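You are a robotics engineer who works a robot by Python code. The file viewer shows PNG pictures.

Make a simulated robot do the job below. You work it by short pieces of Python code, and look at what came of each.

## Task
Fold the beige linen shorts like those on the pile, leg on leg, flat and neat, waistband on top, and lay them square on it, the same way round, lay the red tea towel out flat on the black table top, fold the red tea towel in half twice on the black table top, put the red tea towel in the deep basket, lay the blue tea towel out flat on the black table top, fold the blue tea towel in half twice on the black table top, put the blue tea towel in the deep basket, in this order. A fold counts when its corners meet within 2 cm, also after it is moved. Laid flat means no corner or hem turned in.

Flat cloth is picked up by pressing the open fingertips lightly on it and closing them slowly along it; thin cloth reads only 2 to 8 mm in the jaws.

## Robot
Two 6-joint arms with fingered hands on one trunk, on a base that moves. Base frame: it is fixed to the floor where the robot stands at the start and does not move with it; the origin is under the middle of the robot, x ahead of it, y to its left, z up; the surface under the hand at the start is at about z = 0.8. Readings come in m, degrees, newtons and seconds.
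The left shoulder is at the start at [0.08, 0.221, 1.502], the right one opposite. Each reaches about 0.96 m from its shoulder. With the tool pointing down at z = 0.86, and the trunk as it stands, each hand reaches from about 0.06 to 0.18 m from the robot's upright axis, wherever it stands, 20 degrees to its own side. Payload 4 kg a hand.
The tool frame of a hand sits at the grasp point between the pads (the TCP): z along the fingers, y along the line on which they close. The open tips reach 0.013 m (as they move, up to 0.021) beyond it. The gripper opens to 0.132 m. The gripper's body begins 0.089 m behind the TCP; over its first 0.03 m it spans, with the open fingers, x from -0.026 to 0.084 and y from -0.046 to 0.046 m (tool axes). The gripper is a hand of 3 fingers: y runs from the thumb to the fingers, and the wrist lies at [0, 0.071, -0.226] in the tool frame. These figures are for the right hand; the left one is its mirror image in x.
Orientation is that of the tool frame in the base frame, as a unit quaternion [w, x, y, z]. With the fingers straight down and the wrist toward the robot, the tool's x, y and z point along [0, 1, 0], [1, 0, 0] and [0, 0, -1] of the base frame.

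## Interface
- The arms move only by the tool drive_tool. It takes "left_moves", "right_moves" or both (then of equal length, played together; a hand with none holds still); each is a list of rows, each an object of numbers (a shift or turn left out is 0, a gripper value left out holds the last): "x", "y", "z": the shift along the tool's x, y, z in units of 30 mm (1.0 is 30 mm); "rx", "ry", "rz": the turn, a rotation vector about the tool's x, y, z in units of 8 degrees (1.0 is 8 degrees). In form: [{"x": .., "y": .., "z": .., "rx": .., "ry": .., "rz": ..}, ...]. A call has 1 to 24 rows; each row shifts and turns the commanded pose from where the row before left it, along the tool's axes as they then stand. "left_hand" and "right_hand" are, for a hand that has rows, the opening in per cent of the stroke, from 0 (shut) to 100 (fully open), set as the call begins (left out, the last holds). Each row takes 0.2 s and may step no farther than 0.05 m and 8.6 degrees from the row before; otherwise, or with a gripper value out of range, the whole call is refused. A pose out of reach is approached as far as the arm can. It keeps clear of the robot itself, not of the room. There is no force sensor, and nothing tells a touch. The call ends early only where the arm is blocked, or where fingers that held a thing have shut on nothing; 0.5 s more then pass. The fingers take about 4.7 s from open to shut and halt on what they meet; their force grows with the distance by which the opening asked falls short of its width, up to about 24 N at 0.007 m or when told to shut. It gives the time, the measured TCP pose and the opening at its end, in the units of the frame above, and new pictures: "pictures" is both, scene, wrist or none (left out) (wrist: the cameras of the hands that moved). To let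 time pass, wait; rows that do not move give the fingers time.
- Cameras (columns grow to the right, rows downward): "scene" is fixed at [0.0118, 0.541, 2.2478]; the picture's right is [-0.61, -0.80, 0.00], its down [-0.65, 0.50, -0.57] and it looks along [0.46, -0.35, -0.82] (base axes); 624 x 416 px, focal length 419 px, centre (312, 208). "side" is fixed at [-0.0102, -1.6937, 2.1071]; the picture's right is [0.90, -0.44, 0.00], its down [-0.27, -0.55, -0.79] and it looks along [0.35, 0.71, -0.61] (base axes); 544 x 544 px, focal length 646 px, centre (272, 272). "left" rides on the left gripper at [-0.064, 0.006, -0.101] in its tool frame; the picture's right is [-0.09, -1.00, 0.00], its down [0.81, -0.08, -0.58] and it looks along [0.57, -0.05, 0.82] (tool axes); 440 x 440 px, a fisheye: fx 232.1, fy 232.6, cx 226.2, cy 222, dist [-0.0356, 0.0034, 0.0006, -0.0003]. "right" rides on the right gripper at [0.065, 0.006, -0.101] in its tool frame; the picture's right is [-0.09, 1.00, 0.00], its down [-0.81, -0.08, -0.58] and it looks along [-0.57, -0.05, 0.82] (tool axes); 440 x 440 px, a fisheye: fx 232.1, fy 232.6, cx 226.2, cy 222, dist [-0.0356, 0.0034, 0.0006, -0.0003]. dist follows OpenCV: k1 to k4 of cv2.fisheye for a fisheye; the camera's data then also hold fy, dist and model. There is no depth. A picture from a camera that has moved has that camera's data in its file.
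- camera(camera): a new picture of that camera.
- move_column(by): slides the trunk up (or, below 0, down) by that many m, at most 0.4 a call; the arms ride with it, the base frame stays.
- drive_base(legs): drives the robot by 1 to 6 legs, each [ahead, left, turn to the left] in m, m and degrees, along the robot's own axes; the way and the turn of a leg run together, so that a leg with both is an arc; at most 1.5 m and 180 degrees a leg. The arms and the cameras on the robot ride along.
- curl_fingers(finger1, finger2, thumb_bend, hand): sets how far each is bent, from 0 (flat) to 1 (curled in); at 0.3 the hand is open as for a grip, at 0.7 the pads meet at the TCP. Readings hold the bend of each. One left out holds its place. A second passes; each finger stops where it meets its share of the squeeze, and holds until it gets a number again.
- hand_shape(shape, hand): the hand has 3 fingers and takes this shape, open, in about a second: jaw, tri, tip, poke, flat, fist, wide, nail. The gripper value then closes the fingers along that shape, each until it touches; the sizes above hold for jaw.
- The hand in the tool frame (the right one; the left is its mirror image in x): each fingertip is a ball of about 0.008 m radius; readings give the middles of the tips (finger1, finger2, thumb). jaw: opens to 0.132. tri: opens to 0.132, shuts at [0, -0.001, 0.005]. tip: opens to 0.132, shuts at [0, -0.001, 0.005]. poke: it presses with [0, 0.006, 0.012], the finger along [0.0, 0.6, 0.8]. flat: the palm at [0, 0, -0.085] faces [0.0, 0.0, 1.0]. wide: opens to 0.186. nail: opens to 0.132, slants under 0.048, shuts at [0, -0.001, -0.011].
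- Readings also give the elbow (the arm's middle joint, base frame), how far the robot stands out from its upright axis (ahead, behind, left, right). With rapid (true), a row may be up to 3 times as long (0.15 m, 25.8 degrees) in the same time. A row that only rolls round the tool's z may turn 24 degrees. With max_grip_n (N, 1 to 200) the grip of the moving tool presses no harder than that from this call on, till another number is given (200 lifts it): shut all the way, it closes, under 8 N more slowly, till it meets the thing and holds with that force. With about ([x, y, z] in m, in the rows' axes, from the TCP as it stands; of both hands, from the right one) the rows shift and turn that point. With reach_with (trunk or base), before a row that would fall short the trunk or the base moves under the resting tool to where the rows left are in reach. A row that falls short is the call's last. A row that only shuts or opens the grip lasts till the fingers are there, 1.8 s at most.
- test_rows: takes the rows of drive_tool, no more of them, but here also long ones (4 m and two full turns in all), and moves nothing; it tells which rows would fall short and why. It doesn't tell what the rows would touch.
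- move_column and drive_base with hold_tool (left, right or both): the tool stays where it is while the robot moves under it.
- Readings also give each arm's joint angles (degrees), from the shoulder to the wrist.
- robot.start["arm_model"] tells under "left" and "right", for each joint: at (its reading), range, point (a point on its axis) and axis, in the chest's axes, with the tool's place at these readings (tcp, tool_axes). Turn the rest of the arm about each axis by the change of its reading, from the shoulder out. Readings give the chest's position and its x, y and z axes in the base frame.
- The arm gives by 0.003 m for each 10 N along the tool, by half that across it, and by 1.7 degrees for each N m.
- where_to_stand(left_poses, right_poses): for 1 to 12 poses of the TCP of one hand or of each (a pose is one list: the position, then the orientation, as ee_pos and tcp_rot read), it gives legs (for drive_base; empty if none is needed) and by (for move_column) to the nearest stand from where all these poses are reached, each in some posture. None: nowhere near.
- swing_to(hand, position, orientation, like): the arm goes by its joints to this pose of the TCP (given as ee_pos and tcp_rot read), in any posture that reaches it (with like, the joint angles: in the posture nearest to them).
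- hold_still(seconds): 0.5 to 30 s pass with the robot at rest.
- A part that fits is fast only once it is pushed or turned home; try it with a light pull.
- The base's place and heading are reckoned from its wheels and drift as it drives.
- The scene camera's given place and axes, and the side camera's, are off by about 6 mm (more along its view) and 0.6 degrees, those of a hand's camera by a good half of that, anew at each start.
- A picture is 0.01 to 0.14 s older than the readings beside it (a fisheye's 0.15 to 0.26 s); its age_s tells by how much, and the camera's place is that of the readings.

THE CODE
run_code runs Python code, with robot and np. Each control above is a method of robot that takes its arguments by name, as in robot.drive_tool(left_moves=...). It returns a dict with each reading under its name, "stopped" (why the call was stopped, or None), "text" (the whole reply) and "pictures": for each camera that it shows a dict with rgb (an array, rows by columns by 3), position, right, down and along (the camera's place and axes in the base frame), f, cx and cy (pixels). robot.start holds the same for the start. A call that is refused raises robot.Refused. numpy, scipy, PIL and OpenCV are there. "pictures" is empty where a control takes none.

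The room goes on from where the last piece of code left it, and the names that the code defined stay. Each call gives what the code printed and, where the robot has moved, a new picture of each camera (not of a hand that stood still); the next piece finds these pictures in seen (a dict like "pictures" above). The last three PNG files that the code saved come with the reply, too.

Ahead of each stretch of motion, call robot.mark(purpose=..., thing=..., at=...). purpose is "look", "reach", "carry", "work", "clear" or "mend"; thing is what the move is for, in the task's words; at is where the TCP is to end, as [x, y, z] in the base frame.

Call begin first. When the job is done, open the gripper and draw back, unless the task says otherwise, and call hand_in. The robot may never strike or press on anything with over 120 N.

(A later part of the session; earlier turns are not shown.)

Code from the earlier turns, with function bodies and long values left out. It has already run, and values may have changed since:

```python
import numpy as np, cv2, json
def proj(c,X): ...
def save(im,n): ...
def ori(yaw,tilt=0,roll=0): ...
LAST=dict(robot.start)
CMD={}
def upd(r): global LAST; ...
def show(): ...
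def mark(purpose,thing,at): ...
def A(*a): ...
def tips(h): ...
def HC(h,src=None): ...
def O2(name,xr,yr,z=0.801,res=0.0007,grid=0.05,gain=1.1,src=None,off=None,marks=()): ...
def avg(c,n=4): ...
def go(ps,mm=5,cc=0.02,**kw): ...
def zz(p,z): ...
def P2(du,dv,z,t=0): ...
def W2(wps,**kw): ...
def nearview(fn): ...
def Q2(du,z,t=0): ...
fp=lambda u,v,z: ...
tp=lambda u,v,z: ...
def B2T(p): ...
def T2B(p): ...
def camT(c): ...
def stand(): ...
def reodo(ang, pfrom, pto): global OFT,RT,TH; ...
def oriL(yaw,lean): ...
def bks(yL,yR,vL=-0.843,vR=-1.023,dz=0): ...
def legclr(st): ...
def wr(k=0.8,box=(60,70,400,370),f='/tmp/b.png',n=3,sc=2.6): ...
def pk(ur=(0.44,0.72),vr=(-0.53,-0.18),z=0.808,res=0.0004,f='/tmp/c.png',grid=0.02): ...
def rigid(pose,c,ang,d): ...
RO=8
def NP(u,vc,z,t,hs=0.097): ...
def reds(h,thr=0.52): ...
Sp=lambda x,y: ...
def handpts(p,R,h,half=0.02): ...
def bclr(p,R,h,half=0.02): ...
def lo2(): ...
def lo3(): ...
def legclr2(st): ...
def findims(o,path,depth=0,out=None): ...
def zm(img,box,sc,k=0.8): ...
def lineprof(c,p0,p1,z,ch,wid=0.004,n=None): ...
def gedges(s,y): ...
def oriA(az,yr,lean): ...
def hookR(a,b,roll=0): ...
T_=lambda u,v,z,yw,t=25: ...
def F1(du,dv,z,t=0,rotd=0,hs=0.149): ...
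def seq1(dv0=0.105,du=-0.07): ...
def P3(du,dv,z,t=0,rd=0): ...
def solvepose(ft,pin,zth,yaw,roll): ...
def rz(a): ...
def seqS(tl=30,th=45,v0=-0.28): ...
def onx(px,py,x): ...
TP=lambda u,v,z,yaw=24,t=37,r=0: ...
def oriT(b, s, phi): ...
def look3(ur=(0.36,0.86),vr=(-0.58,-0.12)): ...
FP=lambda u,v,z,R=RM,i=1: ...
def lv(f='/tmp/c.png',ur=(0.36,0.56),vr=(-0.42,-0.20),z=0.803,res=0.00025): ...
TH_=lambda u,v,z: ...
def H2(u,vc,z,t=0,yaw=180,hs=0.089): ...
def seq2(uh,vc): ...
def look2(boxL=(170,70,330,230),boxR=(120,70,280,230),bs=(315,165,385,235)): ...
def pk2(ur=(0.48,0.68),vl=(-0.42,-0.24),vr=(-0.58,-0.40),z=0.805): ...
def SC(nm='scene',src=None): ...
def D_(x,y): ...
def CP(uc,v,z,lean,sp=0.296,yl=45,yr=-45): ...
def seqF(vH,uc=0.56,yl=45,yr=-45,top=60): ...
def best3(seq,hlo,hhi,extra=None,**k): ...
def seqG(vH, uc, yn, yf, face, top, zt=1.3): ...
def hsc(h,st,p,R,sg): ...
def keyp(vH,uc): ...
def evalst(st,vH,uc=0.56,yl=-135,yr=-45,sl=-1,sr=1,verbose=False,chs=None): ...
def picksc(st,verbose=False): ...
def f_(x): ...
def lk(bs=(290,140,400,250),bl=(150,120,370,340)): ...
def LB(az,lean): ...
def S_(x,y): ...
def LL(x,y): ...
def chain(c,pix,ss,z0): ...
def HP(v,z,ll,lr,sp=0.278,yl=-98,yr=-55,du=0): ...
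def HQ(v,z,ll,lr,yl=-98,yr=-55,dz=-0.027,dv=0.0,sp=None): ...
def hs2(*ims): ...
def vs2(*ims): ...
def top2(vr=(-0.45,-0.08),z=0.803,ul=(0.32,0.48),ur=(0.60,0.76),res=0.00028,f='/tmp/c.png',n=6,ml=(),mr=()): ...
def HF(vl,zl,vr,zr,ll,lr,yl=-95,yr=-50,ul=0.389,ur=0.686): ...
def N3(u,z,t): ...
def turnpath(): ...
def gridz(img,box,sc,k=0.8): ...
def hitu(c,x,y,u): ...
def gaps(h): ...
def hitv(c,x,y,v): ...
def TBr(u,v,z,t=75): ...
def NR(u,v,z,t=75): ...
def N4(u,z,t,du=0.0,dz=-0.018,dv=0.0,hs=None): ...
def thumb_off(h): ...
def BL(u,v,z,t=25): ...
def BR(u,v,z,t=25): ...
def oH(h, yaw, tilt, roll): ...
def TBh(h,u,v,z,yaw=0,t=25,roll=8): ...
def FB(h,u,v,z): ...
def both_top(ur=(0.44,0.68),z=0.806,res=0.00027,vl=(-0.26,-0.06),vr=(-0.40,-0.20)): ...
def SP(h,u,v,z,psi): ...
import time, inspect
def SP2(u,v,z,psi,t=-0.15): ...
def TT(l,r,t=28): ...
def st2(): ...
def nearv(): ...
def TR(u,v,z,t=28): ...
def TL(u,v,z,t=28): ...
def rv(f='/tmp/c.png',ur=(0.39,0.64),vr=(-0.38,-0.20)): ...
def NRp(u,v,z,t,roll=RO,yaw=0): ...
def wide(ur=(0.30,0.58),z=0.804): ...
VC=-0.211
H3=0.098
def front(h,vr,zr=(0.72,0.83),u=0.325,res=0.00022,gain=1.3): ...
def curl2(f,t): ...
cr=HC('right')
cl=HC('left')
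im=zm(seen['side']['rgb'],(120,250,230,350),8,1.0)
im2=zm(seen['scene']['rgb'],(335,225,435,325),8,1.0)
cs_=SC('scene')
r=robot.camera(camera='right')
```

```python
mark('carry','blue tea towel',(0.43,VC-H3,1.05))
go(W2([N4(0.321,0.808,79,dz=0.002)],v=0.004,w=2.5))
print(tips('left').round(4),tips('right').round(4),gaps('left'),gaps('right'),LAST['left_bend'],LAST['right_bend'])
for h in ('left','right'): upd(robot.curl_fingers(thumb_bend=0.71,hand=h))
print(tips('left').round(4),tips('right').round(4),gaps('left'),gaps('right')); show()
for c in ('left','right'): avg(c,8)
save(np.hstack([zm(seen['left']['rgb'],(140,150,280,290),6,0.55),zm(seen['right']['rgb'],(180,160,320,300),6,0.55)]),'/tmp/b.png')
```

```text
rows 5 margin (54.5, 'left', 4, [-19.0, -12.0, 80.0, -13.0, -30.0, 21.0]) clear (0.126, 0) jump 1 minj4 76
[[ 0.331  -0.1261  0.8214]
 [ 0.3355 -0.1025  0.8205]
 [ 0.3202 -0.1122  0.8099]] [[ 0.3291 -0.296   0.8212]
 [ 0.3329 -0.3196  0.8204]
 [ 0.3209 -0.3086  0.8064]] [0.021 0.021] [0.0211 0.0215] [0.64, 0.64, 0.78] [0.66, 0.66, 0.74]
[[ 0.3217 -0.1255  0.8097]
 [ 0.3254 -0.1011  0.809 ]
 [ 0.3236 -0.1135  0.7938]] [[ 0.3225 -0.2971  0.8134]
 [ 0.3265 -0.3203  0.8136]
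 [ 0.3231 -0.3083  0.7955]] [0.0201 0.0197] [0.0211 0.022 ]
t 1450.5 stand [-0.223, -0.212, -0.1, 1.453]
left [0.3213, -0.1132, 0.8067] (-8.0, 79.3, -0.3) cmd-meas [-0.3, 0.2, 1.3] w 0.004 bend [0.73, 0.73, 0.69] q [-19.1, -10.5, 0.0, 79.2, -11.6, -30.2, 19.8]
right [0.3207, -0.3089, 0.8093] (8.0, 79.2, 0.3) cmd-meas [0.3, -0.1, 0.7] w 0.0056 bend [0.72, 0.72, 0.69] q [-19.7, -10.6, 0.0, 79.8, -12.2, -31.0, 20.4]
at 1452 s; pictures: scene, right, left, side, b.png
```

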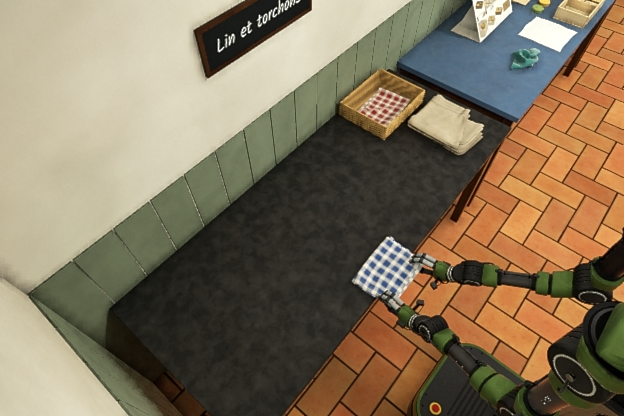

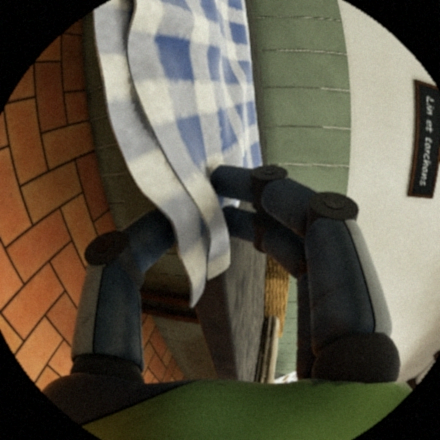

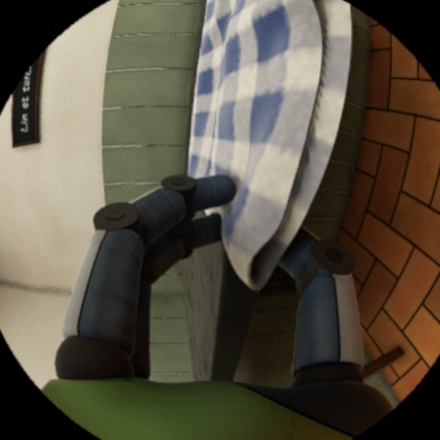

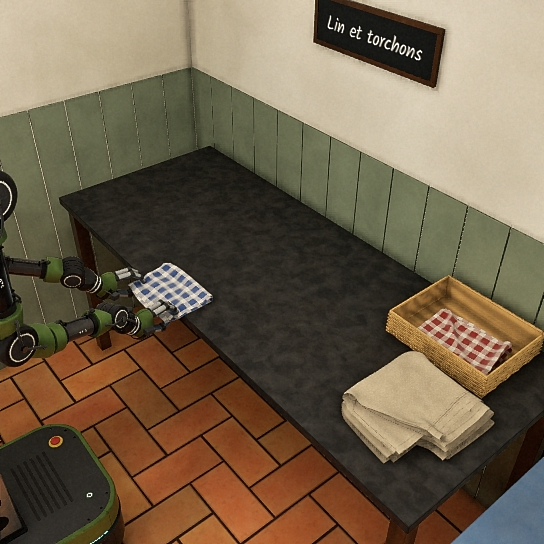

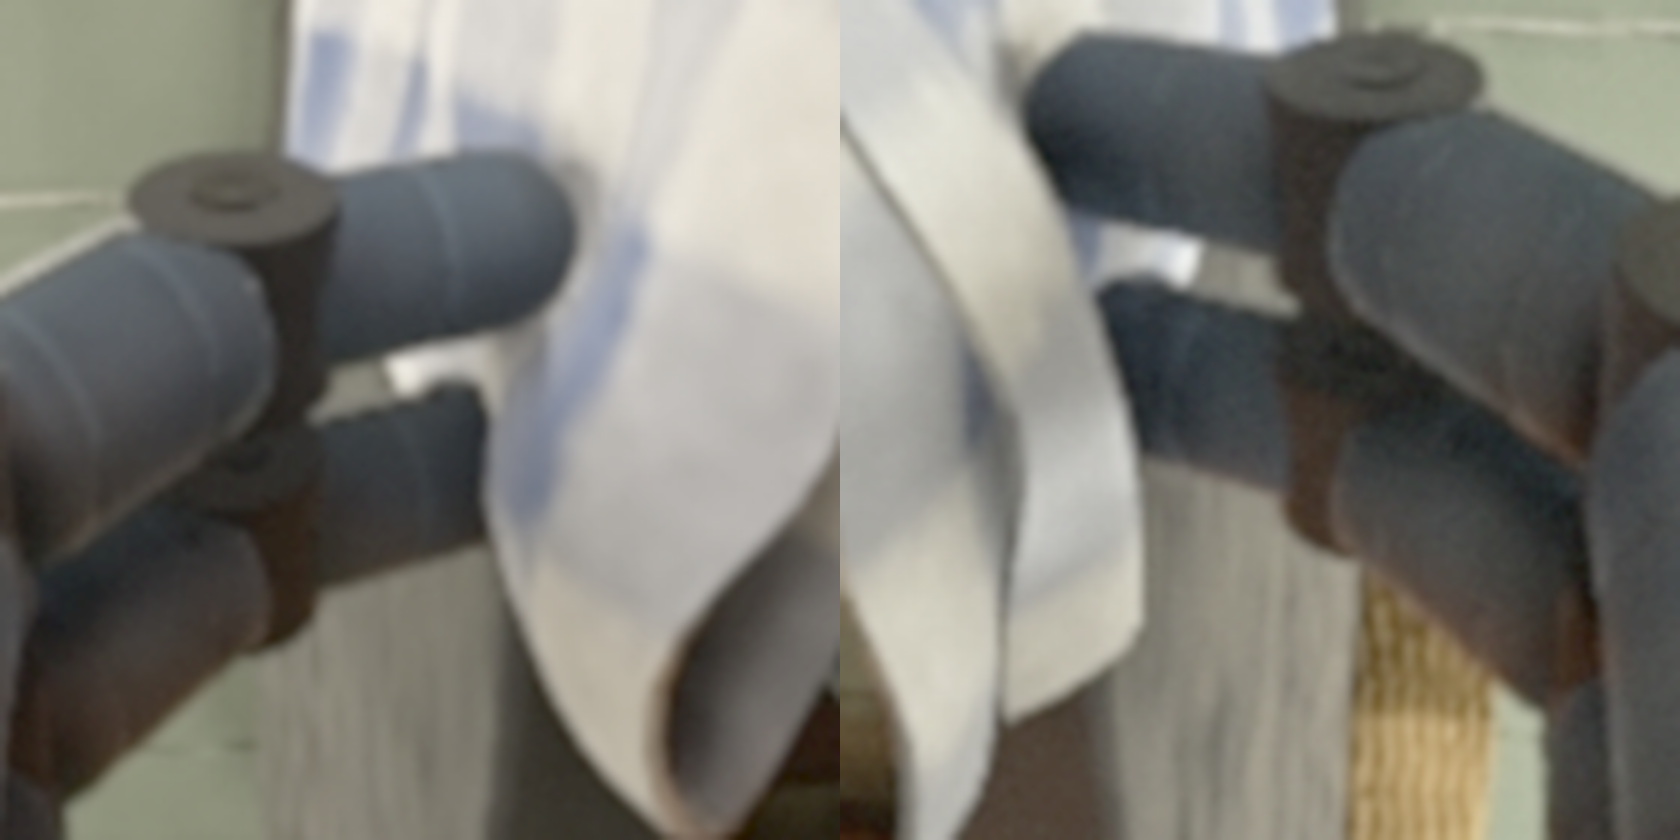

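```python
G_dn=dict(seen['right'])
mark('look','blue tea towel',CMD['right'][0])
upd(robot.curl_fingers(finger1=0.615,finger2=0.615,thumb_bend=0.81,hand='right'))
print(tips('right').round(4),gaps('right'),LAST['right_bend'])
upd(robot.curl_fingers(thumb_bend=0.81,hand='right'))
print(tips('right').round(4),gaps('right'),LAST['right_bend'])
avg('right',10); G_up=dict(seen['right'])
save(zm(seen['right']['rgb'],(160,120,340,320),5.5,0.5),'/tmp/b.png')
```

```text
[[ 0.3286 -0.2963  0.8305]
 [ 0.3323 -0.3204  0.8304]
 [ 0.319  -0.309   0.814 ]] [0.0229 0.024 ] [0.61, 0.61, 0.8]
[[ 0.3285 -0.2963  0.8306]
 [ 0.3323 -0.3204  0.8305]
 [ 0.3179 -0.3096  0.8157]] [0.0227 0.0233] [0.61, 0.61, 0.8]
at 1454 s; pictures: scene, side, b.png
```

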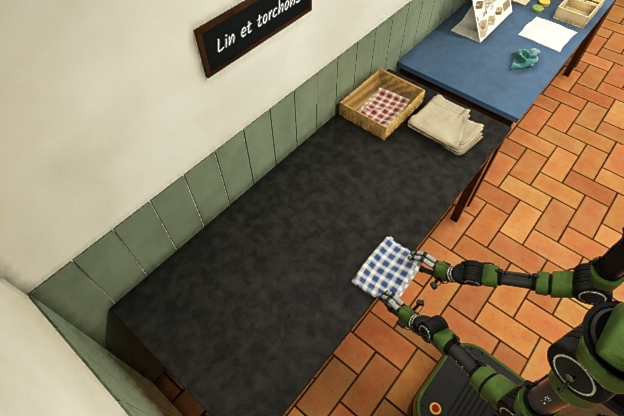

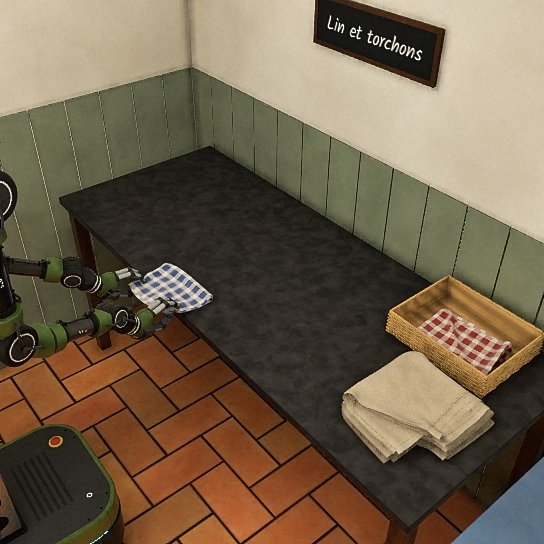

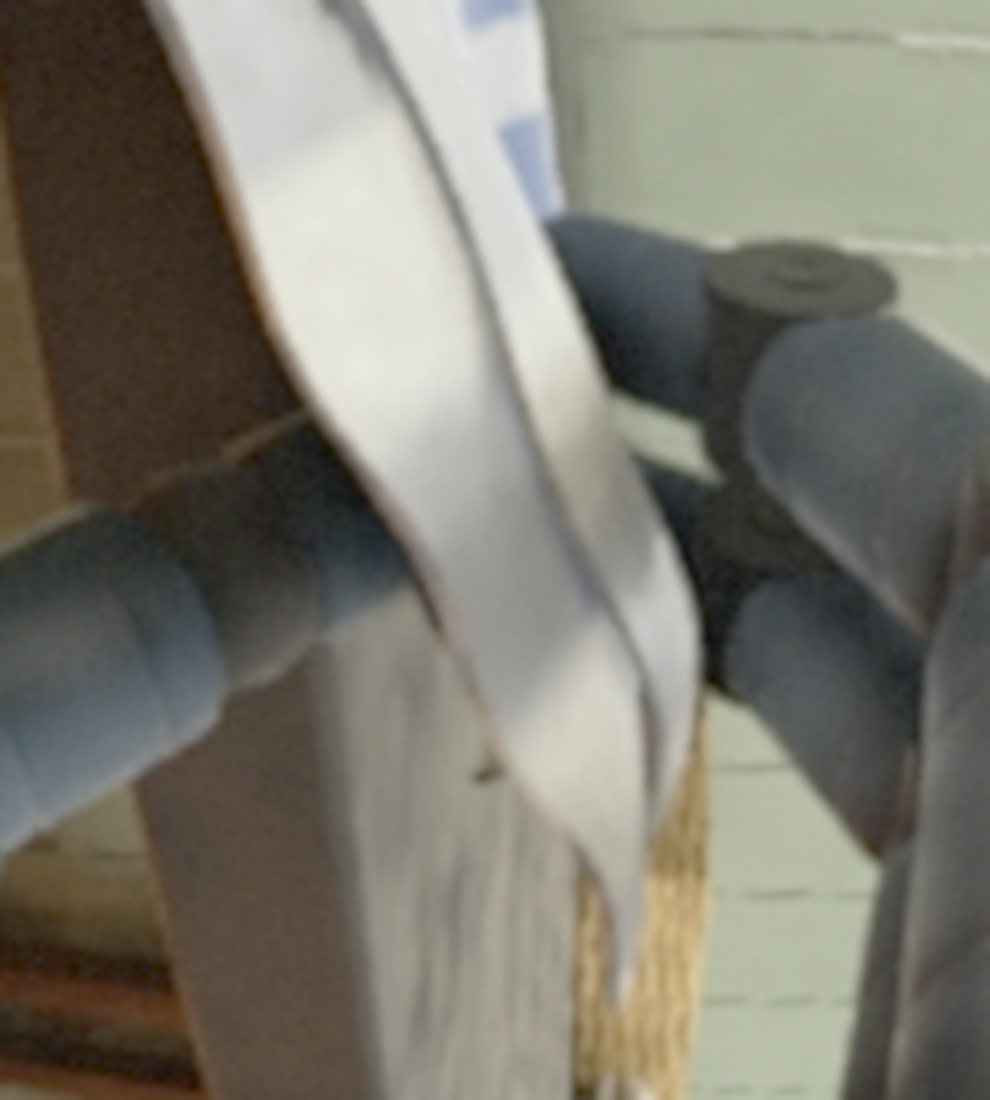

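```python
upd(robot.curl_fingers(finger1=0.72,finger2=0.72,hand='right'))
print(tips('right').round(4),gaps('right'),LAST['right_bend'])
avg('right',10); G_up2=dict(seen['right'])
save(zm(seen['right']['rgb'],(160,120,340,320),5.5,0.5),'/tmp/b.png')
```

```text
[[ 0.329  -0.2962  0.8225]
 [ 0.3324 -0.32    0.8228]
 [ 0.3185 -0.309   0.8109]] [0.0203 0.0213] [0.65, 0.65, 0.79]
at 1455 s; pictures: scene, side, b.png
```

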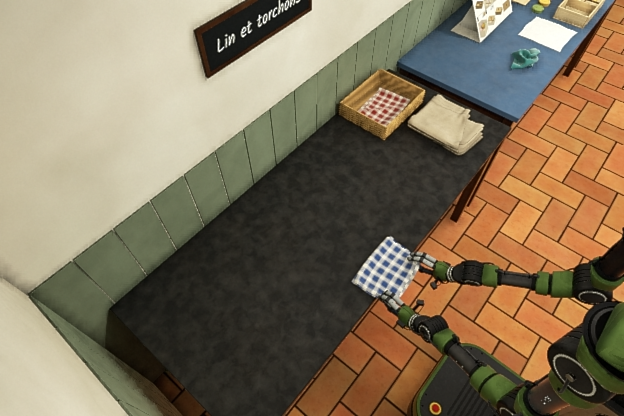

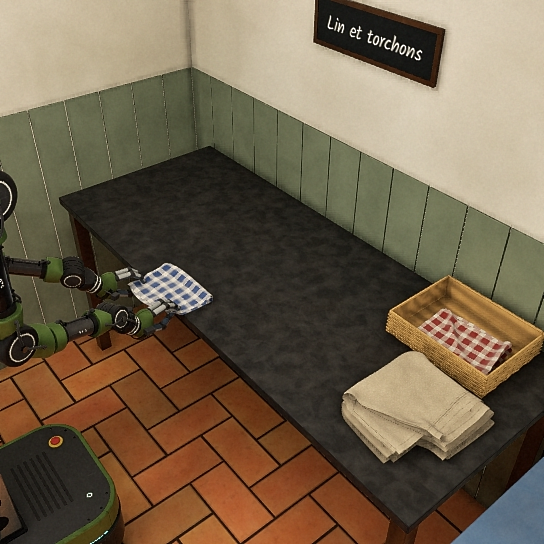

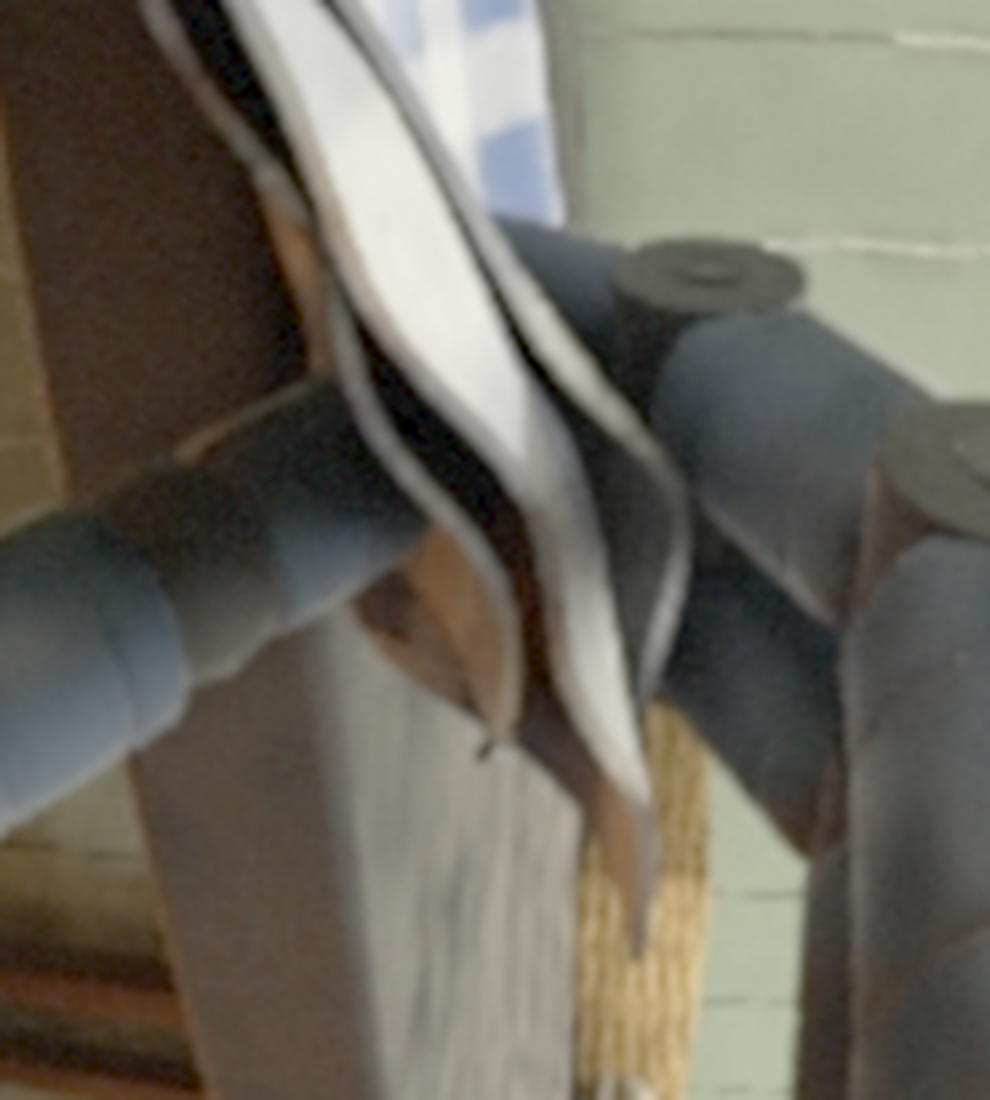

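```python
cr=HC('right')
for nm,px,vs in [('C3',(276,294.5),(-0.331,-0.335,-0.339)),('L3 s16',(265.5,266.4),(-0.331,-0.335,-0.339)),('C1',(251,255.5),(-0.322,-0.327,-0.332)),('C2',(247.3,257.6),(-0.322,-0.327,-0.332))]:
    print(nm,[np.round(hitv(cr,*px,v),4).tolist() for v in vs])
save(np.hstack([zm(G_up2['rgb'],(100,0,340,320),3.4,0.55),zm(avg('left',8)['rgb'],(140,0,380,320),3.4,0.6)]),'/tmp/a.png')
avg('side',6); avg('scene',6)
a=O2('scene',(0.25,0.55),(-0.40,-0.03),z=0.806,res=0.0005,grid=0.02,gain=1.2)
b=O2('side',(0.25,0.55),(-0.40,-0.03),z=0.806,res=0.0005,grid=0.02,gain=1.2)
save(hs2(a,b),'/tmp/c.png')
```

```text
C3 [[0.2799, -0.331, 0.838], [0.2838, -0.335, 0.838], [0.2877, -0.339, 0.8381]]
L3 s16 [[0.298, -0.331, 0.8324], [0.303, -0.335, 0.8321], [0.3079, -0.339, 0.8318]]
C1 [[0.294, -0.322, 0.8263], [0.3008, -0.327, 0.8254], [0.3076, -0.332, 0.8244]]
C2 [[0.2924, -0.322, 0.8249], [0.2991, -0.327, 0.8238], [0.3057, -0.332, 0.8228]]
at 1455 s; pictures: a.png, c.png
```

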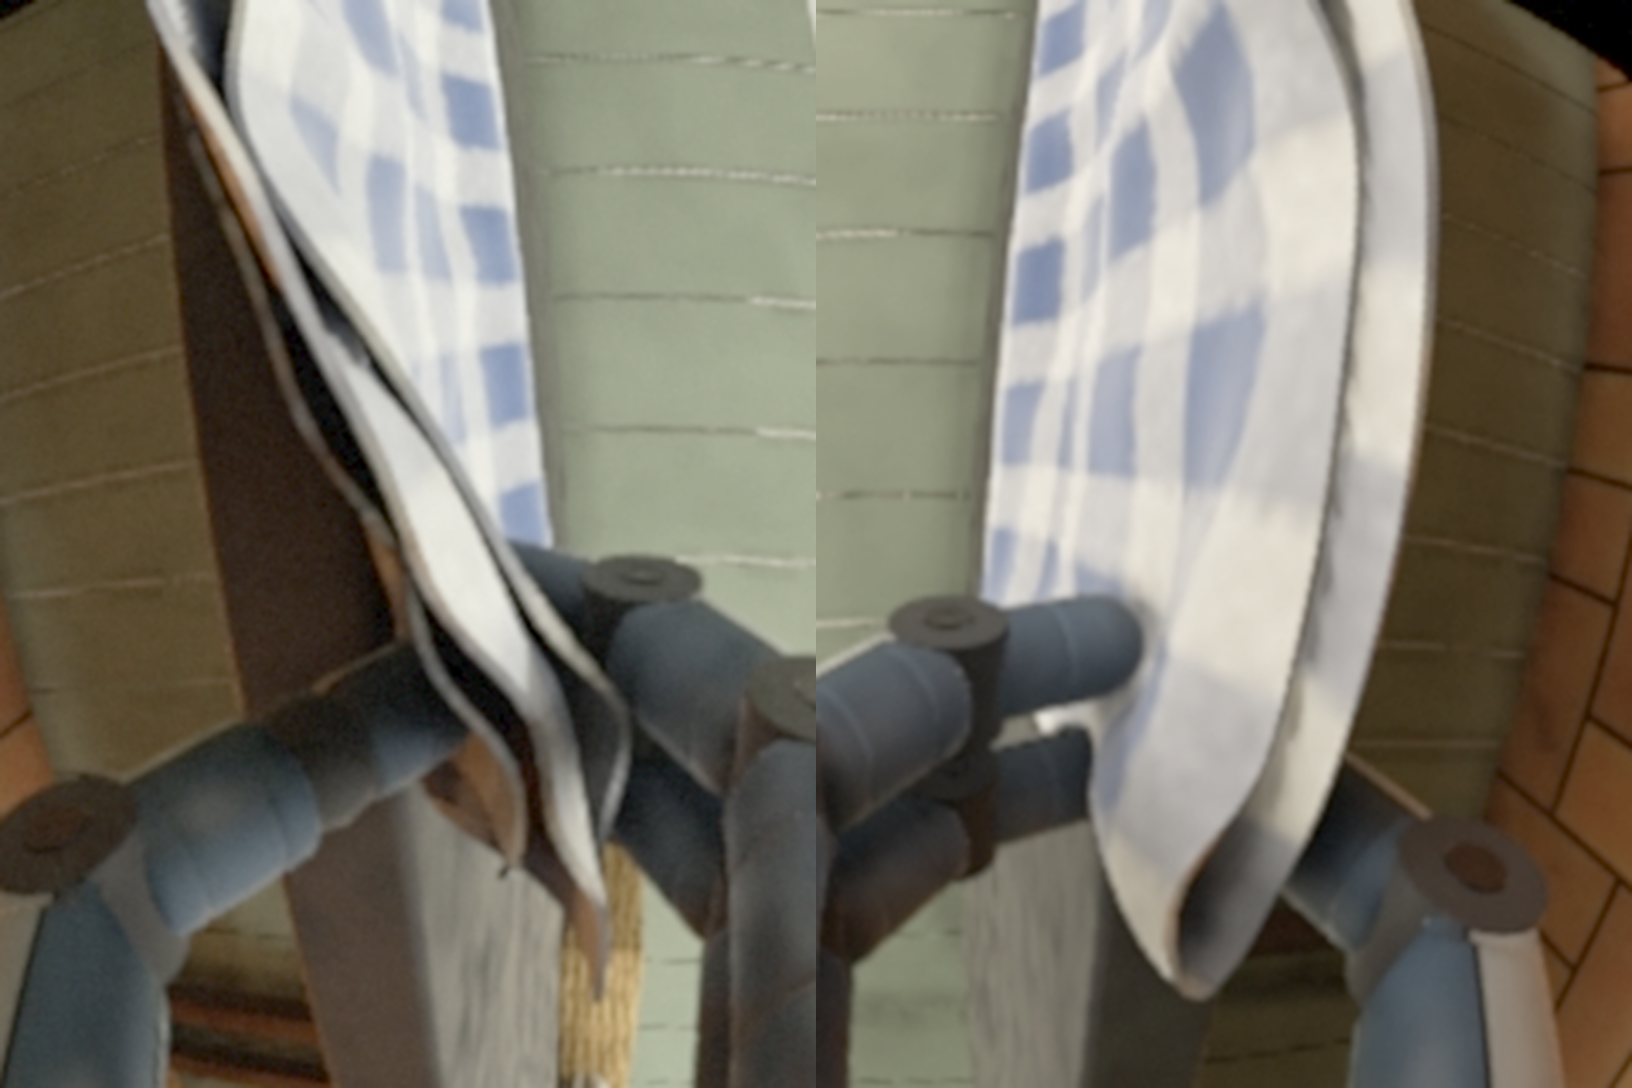

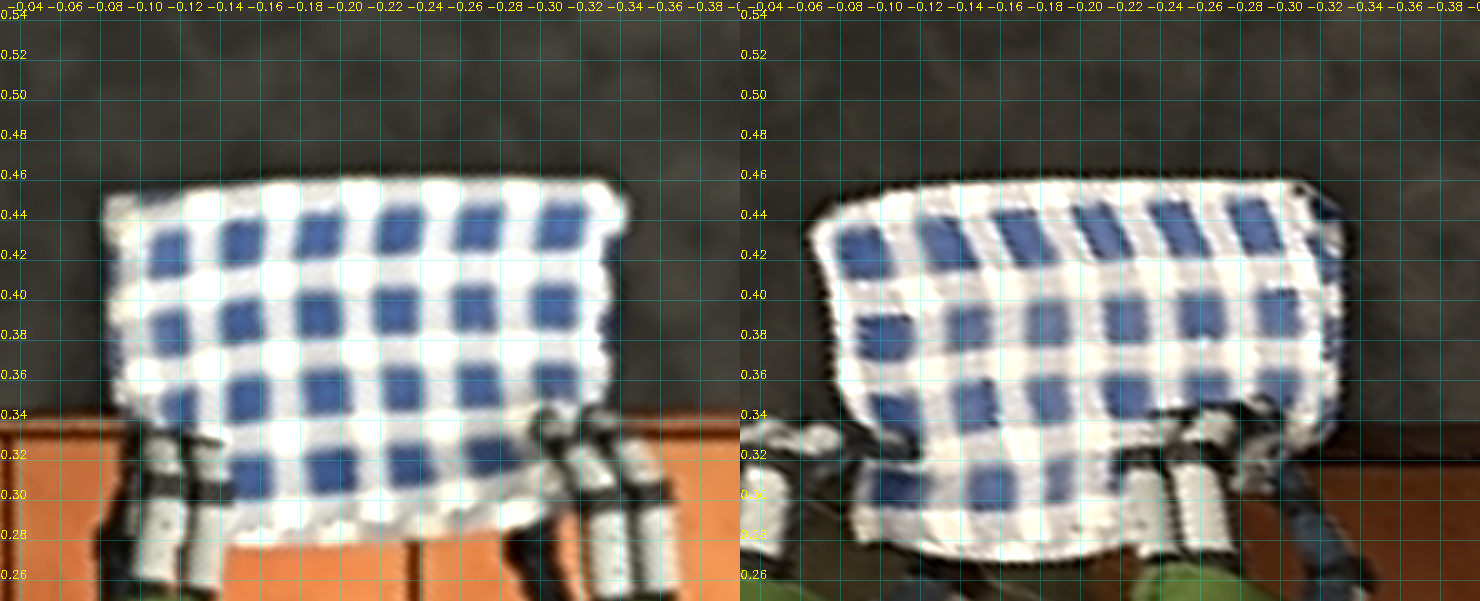

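```python
from scipy.optimize import minimize
def elast(hx,hz,ang,Ltot,lg=17.5,th0=None,N=80,x0=0.0,gap=3.0):
    # mm; chain from the lower half's clamp (x0,0), heading +x, to the grip (hx,hz); ang = heading at the grip (deg, 180 = toward the robot)
    ds=Ltot/N
    if th0 is None:
        s=(np.arange(N)+0.5)*ds; th0=np.clip((s-Ltot*0.45)/25,0,1)*np.pi*0.6
    a1=np.radians(ang)
    def f(th):
        c=np.cos(th)*ds; s_=np.sin(th)*ds; x=x0+np.cumsum(c); z=np.cumsum(s_)
        d=np.diff(np.r_[0,th,a1]); E=0.5*lg**3*np.sum(d*d)/ds+ds*np.sum(z); gth=lg**3*(d[:-1]-d[1:])/ds
        gz=np.full(N,ds); gx=np.zeros(N)
        fl=np.where(np.cos(th)<0,gap,0.0)*(np.arange(N)>N//3)
        p=np.minimum(z-fl,0); k=20*ds; E+=0.5*k*np.sum(p*p); gz+=k*p
        kk=300; E+=0.5*kk*((x[-1]-hx)**2+(z[-1]-hz)**2); gx[-1]+=kk*(x[-1]-hx); gz[-1]+=kk*(z[-1]-hz)
        Gx=np.cumsum(gx[::-1])[::-1]; Gz=np.cumsum(gz[::-1])[::-1]
        return E,gth-Gx*s_+Gz*c
    r=minimize(f,th0,jac=True,method='L-BFGS-B',options=dict(maxiter=4000,maxfun=8000,ftol=1e-13,gtol=1e-6))
    th=r.x; x=x0+np.cumsum(np.cos(th))*ds; z=np.cumsum(np.sin(th))*ds
    H=300*(x[-1]-hx)
    up=np.where((np.cos(th)<0)&(np.arange(N)>N//3))[0]; ia=np.argmax(x)
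    it=None
    if len(up):
        top=[i for i in up if i>ia+5]
        if top:
            j=top[int(np.argmin(z[top]))]
            if z[j]<gap+0.3: it=j
    land=None if it is None else x[it]-(N-1-it)*ds   # where the grip's material would lie if rolled out flat
    return th,x,z,H,land
# x=0 at the table's edge (u=0.337); lower half: 352-42 beyond the edge minus the bite of 32
Lt=352-42-32
t0=time.time()
for name,path in [('vertical',[(60,125),(20,100),(-10,80),(-20,60),(-20,50),(-20,40),(-20,30),(-20,20)]),('slack',[(95,140),(65,120),(40,100),(22,80),(14,70),(7,60),(1,50),(-5,40),(-11,30),(-16,20)])]:
    th=None
    for hx,hz in path:
        th,x,z,H,land=elast(hx,hz,172,Lt,th0=th); print(name,hx,hz,'apex',round(x.max(),1),'H',round(H,1),'land',None if land is None else round(land,1))
print(time.time()-t0)
```

```text
vertical 60 125 apex 131.0 H 15.9 land None
vertical 20 100 apex 105.2 H 0.4 land -56.4
vertical -10 80 apex 101.5 H 1.6 land -63.7
vertical -20 60 apex 106.7 H 1.3 land -53.7
vertical -20 50 apex 111.4 H 1.9 land -44.2
vertical -20 40 apex 115.4 H 1.5 land -36.0
vertical -20 30 apex 118.8 H 1.6 land -29.2
vertical -20 20 apex 121.5 H 1.7 land -24.1
slack 95 140 apex 136.7 H 15.2 land None
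slack 65 120 apex 135.6 H 15.6 land None
slack 40 100 apex 114.4 H -0.7 land -38.6
slack 22 80 apex 117.3 H 1.1 land -32.4
slack 14 70 apex 118.7 H 1.7 land -29.5
slack 7 60 apex 120.1 H 1.3 land -26.7
slack 1 50 apex 121.9 H 1.8 land -23.2
slack -5 40 apex 122.9 H 1.4 land -21.0
slack -11 30 apex 123.4 H 1.3 land -20.2
slack -16 20 apex 123.4 H 1.3 land -20.1
0.3142249584197998
at 1455 s; pictures: none, as the robot has not moved
```

```python
import PIL.Image
def runpath(wps,ang=172,step=4,plot=None,Lt=Lt,lg=17.5):
    th=None; pts=[np.array(wps[0],float)]
    for a,b in zip(wps[:-1],wps[1:]):
        a=np.array(a,float); b=np.array(b,float); n=max(1,int(np.linalg.norm(b-a)/step)); pts+=[a+(b-a)*(i+1)/n for i in range(n)]
    Hm=0
    for p in pts:
        th,x,z,H,land=elast(p[0],p[1],ang,Lt,th0=th,lg=lg); Hm=max(Hm,H)
        if plot is not None: cv2.polylines(plot,[np.c_[(x+60)*4,760-z*4].astype(np.int32)],False,(90,90,255) if land is None else (255,60,60),1)
        if land is not None: return p.round(0).tolist(),round(land,1),round(x.max(),1),round(Hm,1)
    return None
im=np.full((800,1000,3),255,np.uint8)
for hx in (40,50,60,70,80,90):
    print(hx,runpath([(110,140),(hx,125),(hx,20)],plot=im if hx==70 else None))
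for k in (0,10,20,30):
    print('diag',k,runpath([(110,140),(70+k,115),(20+k,65),(-5+k,35)]))
save(im,'/tmp/a.png')
```

```text
40 ([40.0, 105.0], np.float64(-44.6), np.float64(111.4), np.float64(17.0))
50 ([50.0, 97.0], np.float64(-26.7), np.float64(120.3), np.float64(17.0))
60 ([60.0, 85.0], np.float64(-3.5), np.float64(132.0), np.float64(17.1))
70 ([70.0, 72.0], np.float64(19.3), np.float64(143.2), np.float64(16.9))
80 ([80.0, 60.0], np.float64(42.2), np.float64(154.8), np.float64(17.0))
90 ([90.0, 48.0], np.float64(64.5), np.float64(166.0), np.float64(17.0))
diag 0 ([49.0, 94.0], np.float64(-24.1), np.float64(121.7), np.float64(17.0))
diag 10 ([54.0, 89.0], np.float64(-14.0), np.float64(126.5), np.float64(16.9))
diag 20 ([61.0, 86.0], np.float64(-3.9), np.float64(131.8), np.float64(17.0))
diag 30 ([65.0, 80.0], np.float64(6.1), np.float64(136.6), np.float64(17.1))
at 1455 s; pictures: a.png
```

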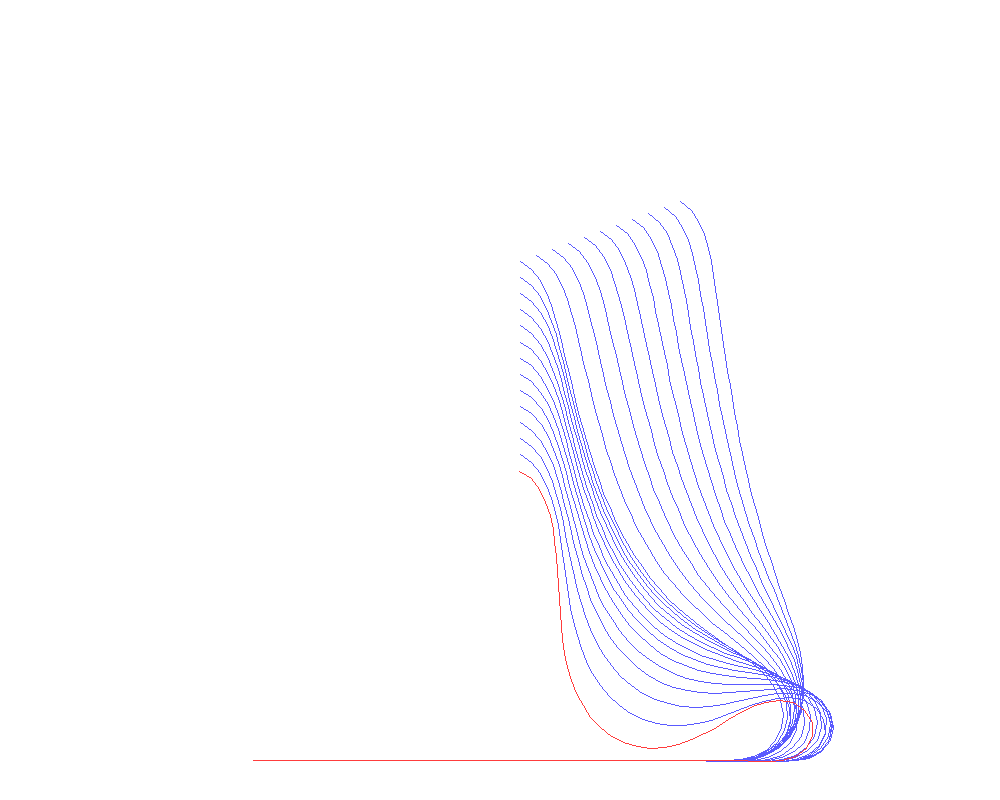

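```python
def elastF(hx,hz,ang,Ltot,mu,lg=17.5,th0=None,N=80,gap=3.0,iters=25):
    ds=Ltot/N; a1=np.radians(ang); Fx=np.zeros(N); th=th0; k=20*ds; idx=np.arange(N)
    for it_ in range(iters):
        def f(th):
            c=np.cos(th)*ds; s_=np.sin(th)*ds; x=np.cumsum(c); z=np.cumsum(s_)
            d=np.diff(np.r_[0,th,a1]); E=0.5*lg**3*np.sum(d*d)/ds+ds*np.sum(z)-Fx@x; gth=lg**3*(d[:-1]-d[1:])/ds
            gz=np.full(N,ds); gx=-Fx.copy(); fl=np.where(idx>0.53*N,gap,0.0)
            p=np.minimum(z-fl,0); E+=0.5*k*np.sum(p*p); gz+=k*p
            E+=150*((x[-1]-hx)**2+(z[-1]-hz)**2); gx[-1]+=300*(x[-1]-hx); gz[-1]+=300*(z[-1]-hz)
            return E,gth-np.cumsum(gx[::-1])[::-1]*s_+np.cumsum(gz[::-1])[::-1]*c
        th=minimize(f,th,jac=True,method='L-BFGS-B',options=dict(maxiter=3000,ftol=1e-13,gtol=1e-6)).x
        x=np.cumsum(np.cos(th))*ds; z=np.cumsum(np.sin(th))*ds
        Nn=np.where((idx>0.53*N)&(np.cos(th)<0),-k*np.minimum(z-gap,0),0); Fx=0.75*Fx+0.25*mu*Nn
    j=int(np.argmax(Nn)); return th,round(x.max(),1),round(300*(x[-1]-hx),1),round(x[j]-(N-1-j)*ds,1),round(Nn.sum(),1)
for hz,hx in [(75,25),(65,14),(55,4),(45,-4),(35,-9),(25,-13),(15,-15)]:
    th=None
    for p in [(110,140),(60,125),(58,90),(hx+15,hz),(hx,hz)]: th,x,z,H,land=elast(p[0],p[1],172,Lt,th0=th)
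    print(hz,hx,'free',round(land,1),[(mu,elastF(hx,hz,172,Lt,mu,th0=th)[1:]) for mu in (0.5,1.0)])
```

```text
75 25 free -23.9 [(0.5, (np.float64(123.7), np.float64(9.1), np.float64(-19.6), np.float64(16.9))), (1.0, (np.float64(124.6), np.float64(12.7), np.float64(-18.0), np.float64(12.1)))]
65 14 free -24.5 [(0.5, (np.float64(123.7), np.float64(13.3), np.float64(-19.5), np.float64(24.4))), (1.0, (np.float64(124.6), np.float64(19.2), np.float64(-17.8), np.float64(18.1)))]
55 4 free -24.9 [(0.5, (np.float64(123.3), np.float64(17.2), np.float64(-20.4), np.float64(31.7))), (1.0, (np.float64(124.2), np.float64(25.8), np.float64(-18.7), np.float64(24.5)))]
45 -4 free -23.9 [(0.5, (np.float64(123.1), np.float64(20.8), np.float64(-20.7), np.float64(38.8))), (1.0, (np.float64(123.9), np.float64(32.3), np.float64(-19.3), np.float64(31.0)))]
35 -9 free -21.4 [(0.5, (np.float64(123.8), np.float64(24.2), np.float64(-19.4), np.float64(45.8))), (1.0, (np.float64(124.3), np.float64(39.1), np.float64(-18.5), np.float64(37.7)))]
25 -13 free -19.4 [(0.5, (np.float64(124.3), np.float64(28.2), np.float64(-18.4), np.float64(53.7))), (1.0, (np.float64(124.6), np.float64(47.4), np.float64(-17.9), np.float64(45.9)))]
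15 -15 free -17.2 [(0.5, (np.float64(125.1), np.float64(33.5), np.float64(-16.9), np.float64(63.5))), (1.0, (np.float64(125.2), np.float64(58.7), np.float64(-16.6), np.float64(56.9)))]
at 1455 s; pictures: none, as the robot has not moved
```

```python
mark('mend','blue tea towel',(0.348,-0.309,0.752))
upd(robot.curl_fingers(finger1=0.27,finger2=0.27,thumb_bend=0.77,hand='right'))
upd(robot.curl_fingers(finger1=0.27,finger2=0.27,thumb_bend=0.77,hand='left'))
def BALL(h,u,v,z,t,off=None):
    R=ori(0,t,RO if h=='right' else -RO); off=np.array(LAST[h+'_fingertips'][2]) if off is None else off
    return (A(u,v,z)-R@off+A(0,0,0.0013),R)
def BB(u,z,t,vl=-0.113,vr=-0.309,dzl=0,dul=0): return (BALL('left',u+dul,vl,z+dzl,t),BALL('right',u,vr,z,t))
print(tips('left').round(4),tips('right').round(4),LAST['left_bend'],LAST['right_bend'])
go(W2([BB(0.320,0.792,81),BB(0.324,0.770,83),BB(0.331,0.756,82),BB(0.348,0.753,79)],v=0.006,w=2.5))
print(tips('left').round(4),tips('right').round(4),LAST['left_bend'],LAST['right_bend'])
for c in ('left','right'): avg(c,5)
a=front('left',(-0.22,-0.06),u=0.313,res=0.00021); b=front('right',(-0.37,-0.21),u=0.313,res=0.00021)
save(np.hstack([a[:,:760],b[:,:760]]),'/tmp/a.png')
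```

```text
[[ 0.3379 -0.1269  0.8565]
 [ 0.3419 -0.1023  0.8566]
 [ 0.32   -0.1125  0.8077]] [[ 0.3375 -0.2967  0.8844]
 [ 0.341  -0.3205  0.8837]
 [ 0.32   -0.3097  0.8106]] [0.43, 0.42, 0.77] [0.27, 0.27, 0.77]
rows 14 margin (45.7, 'right', 13, [-18.0, -2.0, 60.0, -16.0, -19.0, 24.0]) clear (0.125, 13) jump 4 minj4 60
[[ 0.3662 -0.1262  0.8275]
 [ 0.3698 -0.1013  0.8264]
 [ 0.3485 -0.113   0.7527]] [[ 0.3651 -0.2965  0.827 ]
 [ 0.3687 -0.3203  0.8263]
 [ 0.3476 -0.3094  0.7532]] [0.28, 0.27, 0.77] [0.27, 0.27, 0.77]
at 1462 s; pictures: scene, right, left, side, a.png
```

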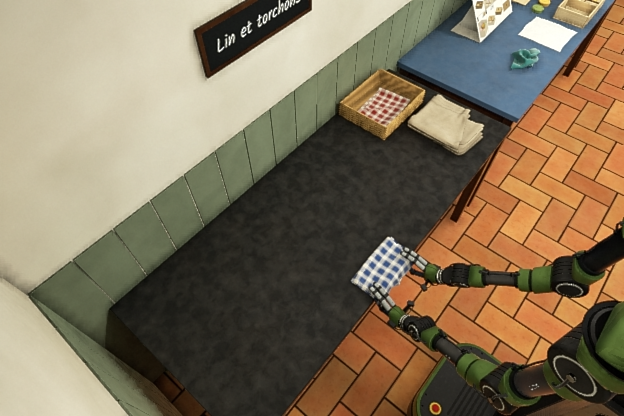

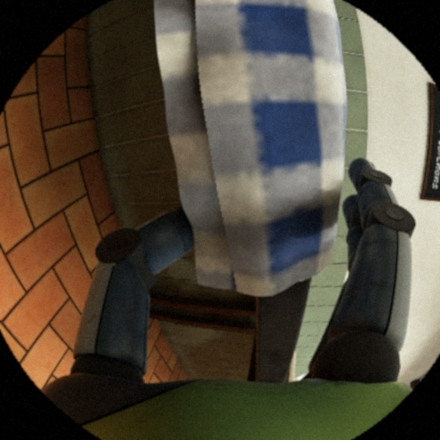

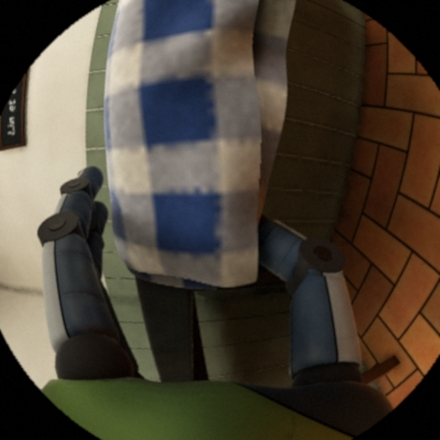

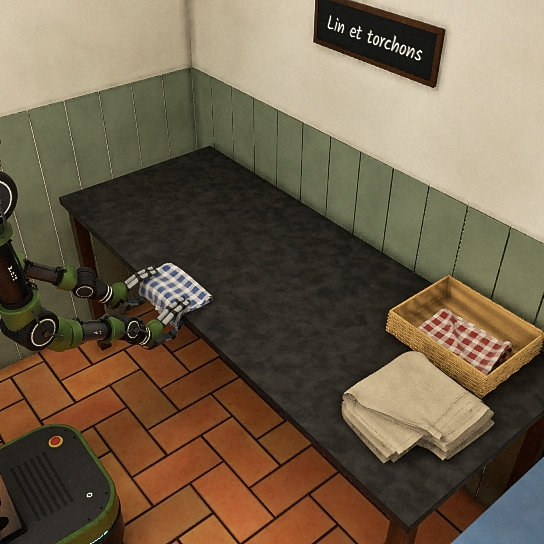

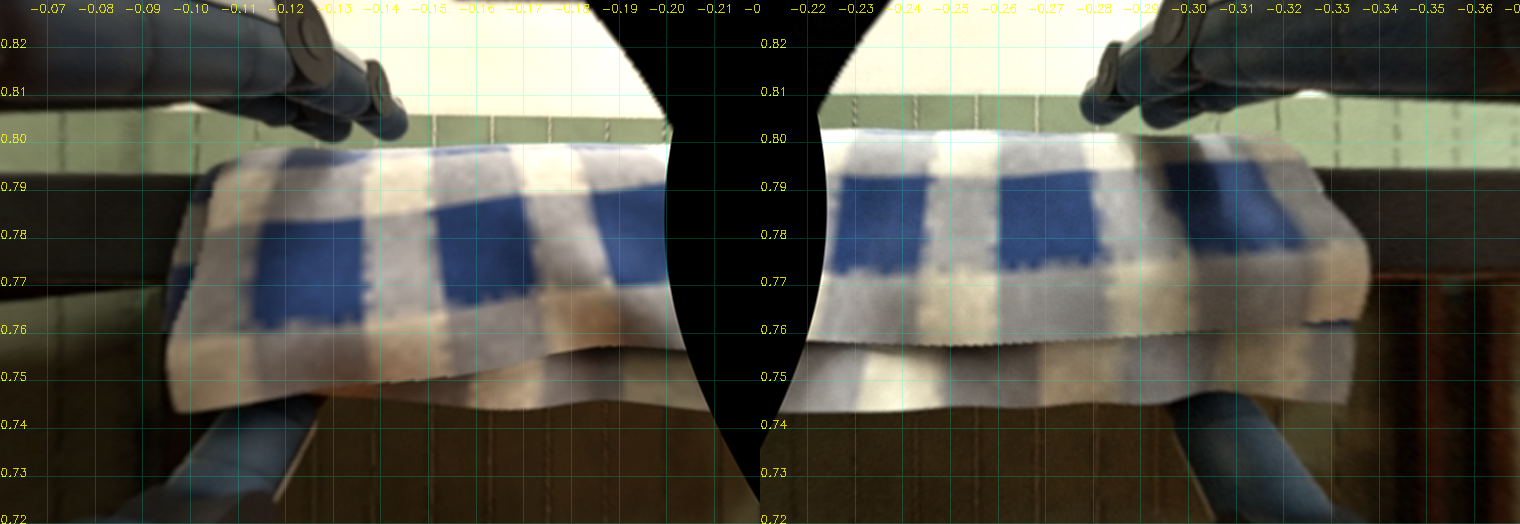

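```python
for h in ('left','right'): upd(robot.curl_fingers(finger1=0.17,finger2=0.17,hand=h))
VL,VR=-0.140,-0.309
def B2(u,z,t,**k): return BB(u,z,t,VL,VR,**k)
mark('mend','blue tea towel',B2(0.306,0.797,80)[1][0])
go(W2([BB(0.354,0.747,79,-0.122),B2(0.350,0.745,79),B2(0.330,0.7455,80),B2(0.316,0.747,80),B2(0.308,0.753,80),B2(0.303,0.766,80)],v=0.005,w=2.5),cc=0.0)
print(tips('left').round(4),tips('right').round(4),LAST['left_bend'],LAST['right_bend'])
wr(box=(60,60,380,360),sc=2.45,k=0.6)
```

```text
rows 20 margin (40.8, 'left', 6, [-22.0, 1.0, 55.0, -26.0, -19.0, 37.0]) clear (0.098, 19) jump 2 minj4 55
[[ 0.3175 -0.152   0.8515]
 [ 0.3208 -0.1287  0.851 ]
 [ 0.3035 -0.1402  0.766 ]] [[ 0.3162 -0.2968  0.8517]
 [ 0.3205 -0.3211  0.8503]
 [ 0.3031 -0.3092  0.7658]] [0.17, 0.17, 0.76] [0.17, 0.17, 0.77]
at 1468 s; pictures: scene, right, left, side, b.png
```

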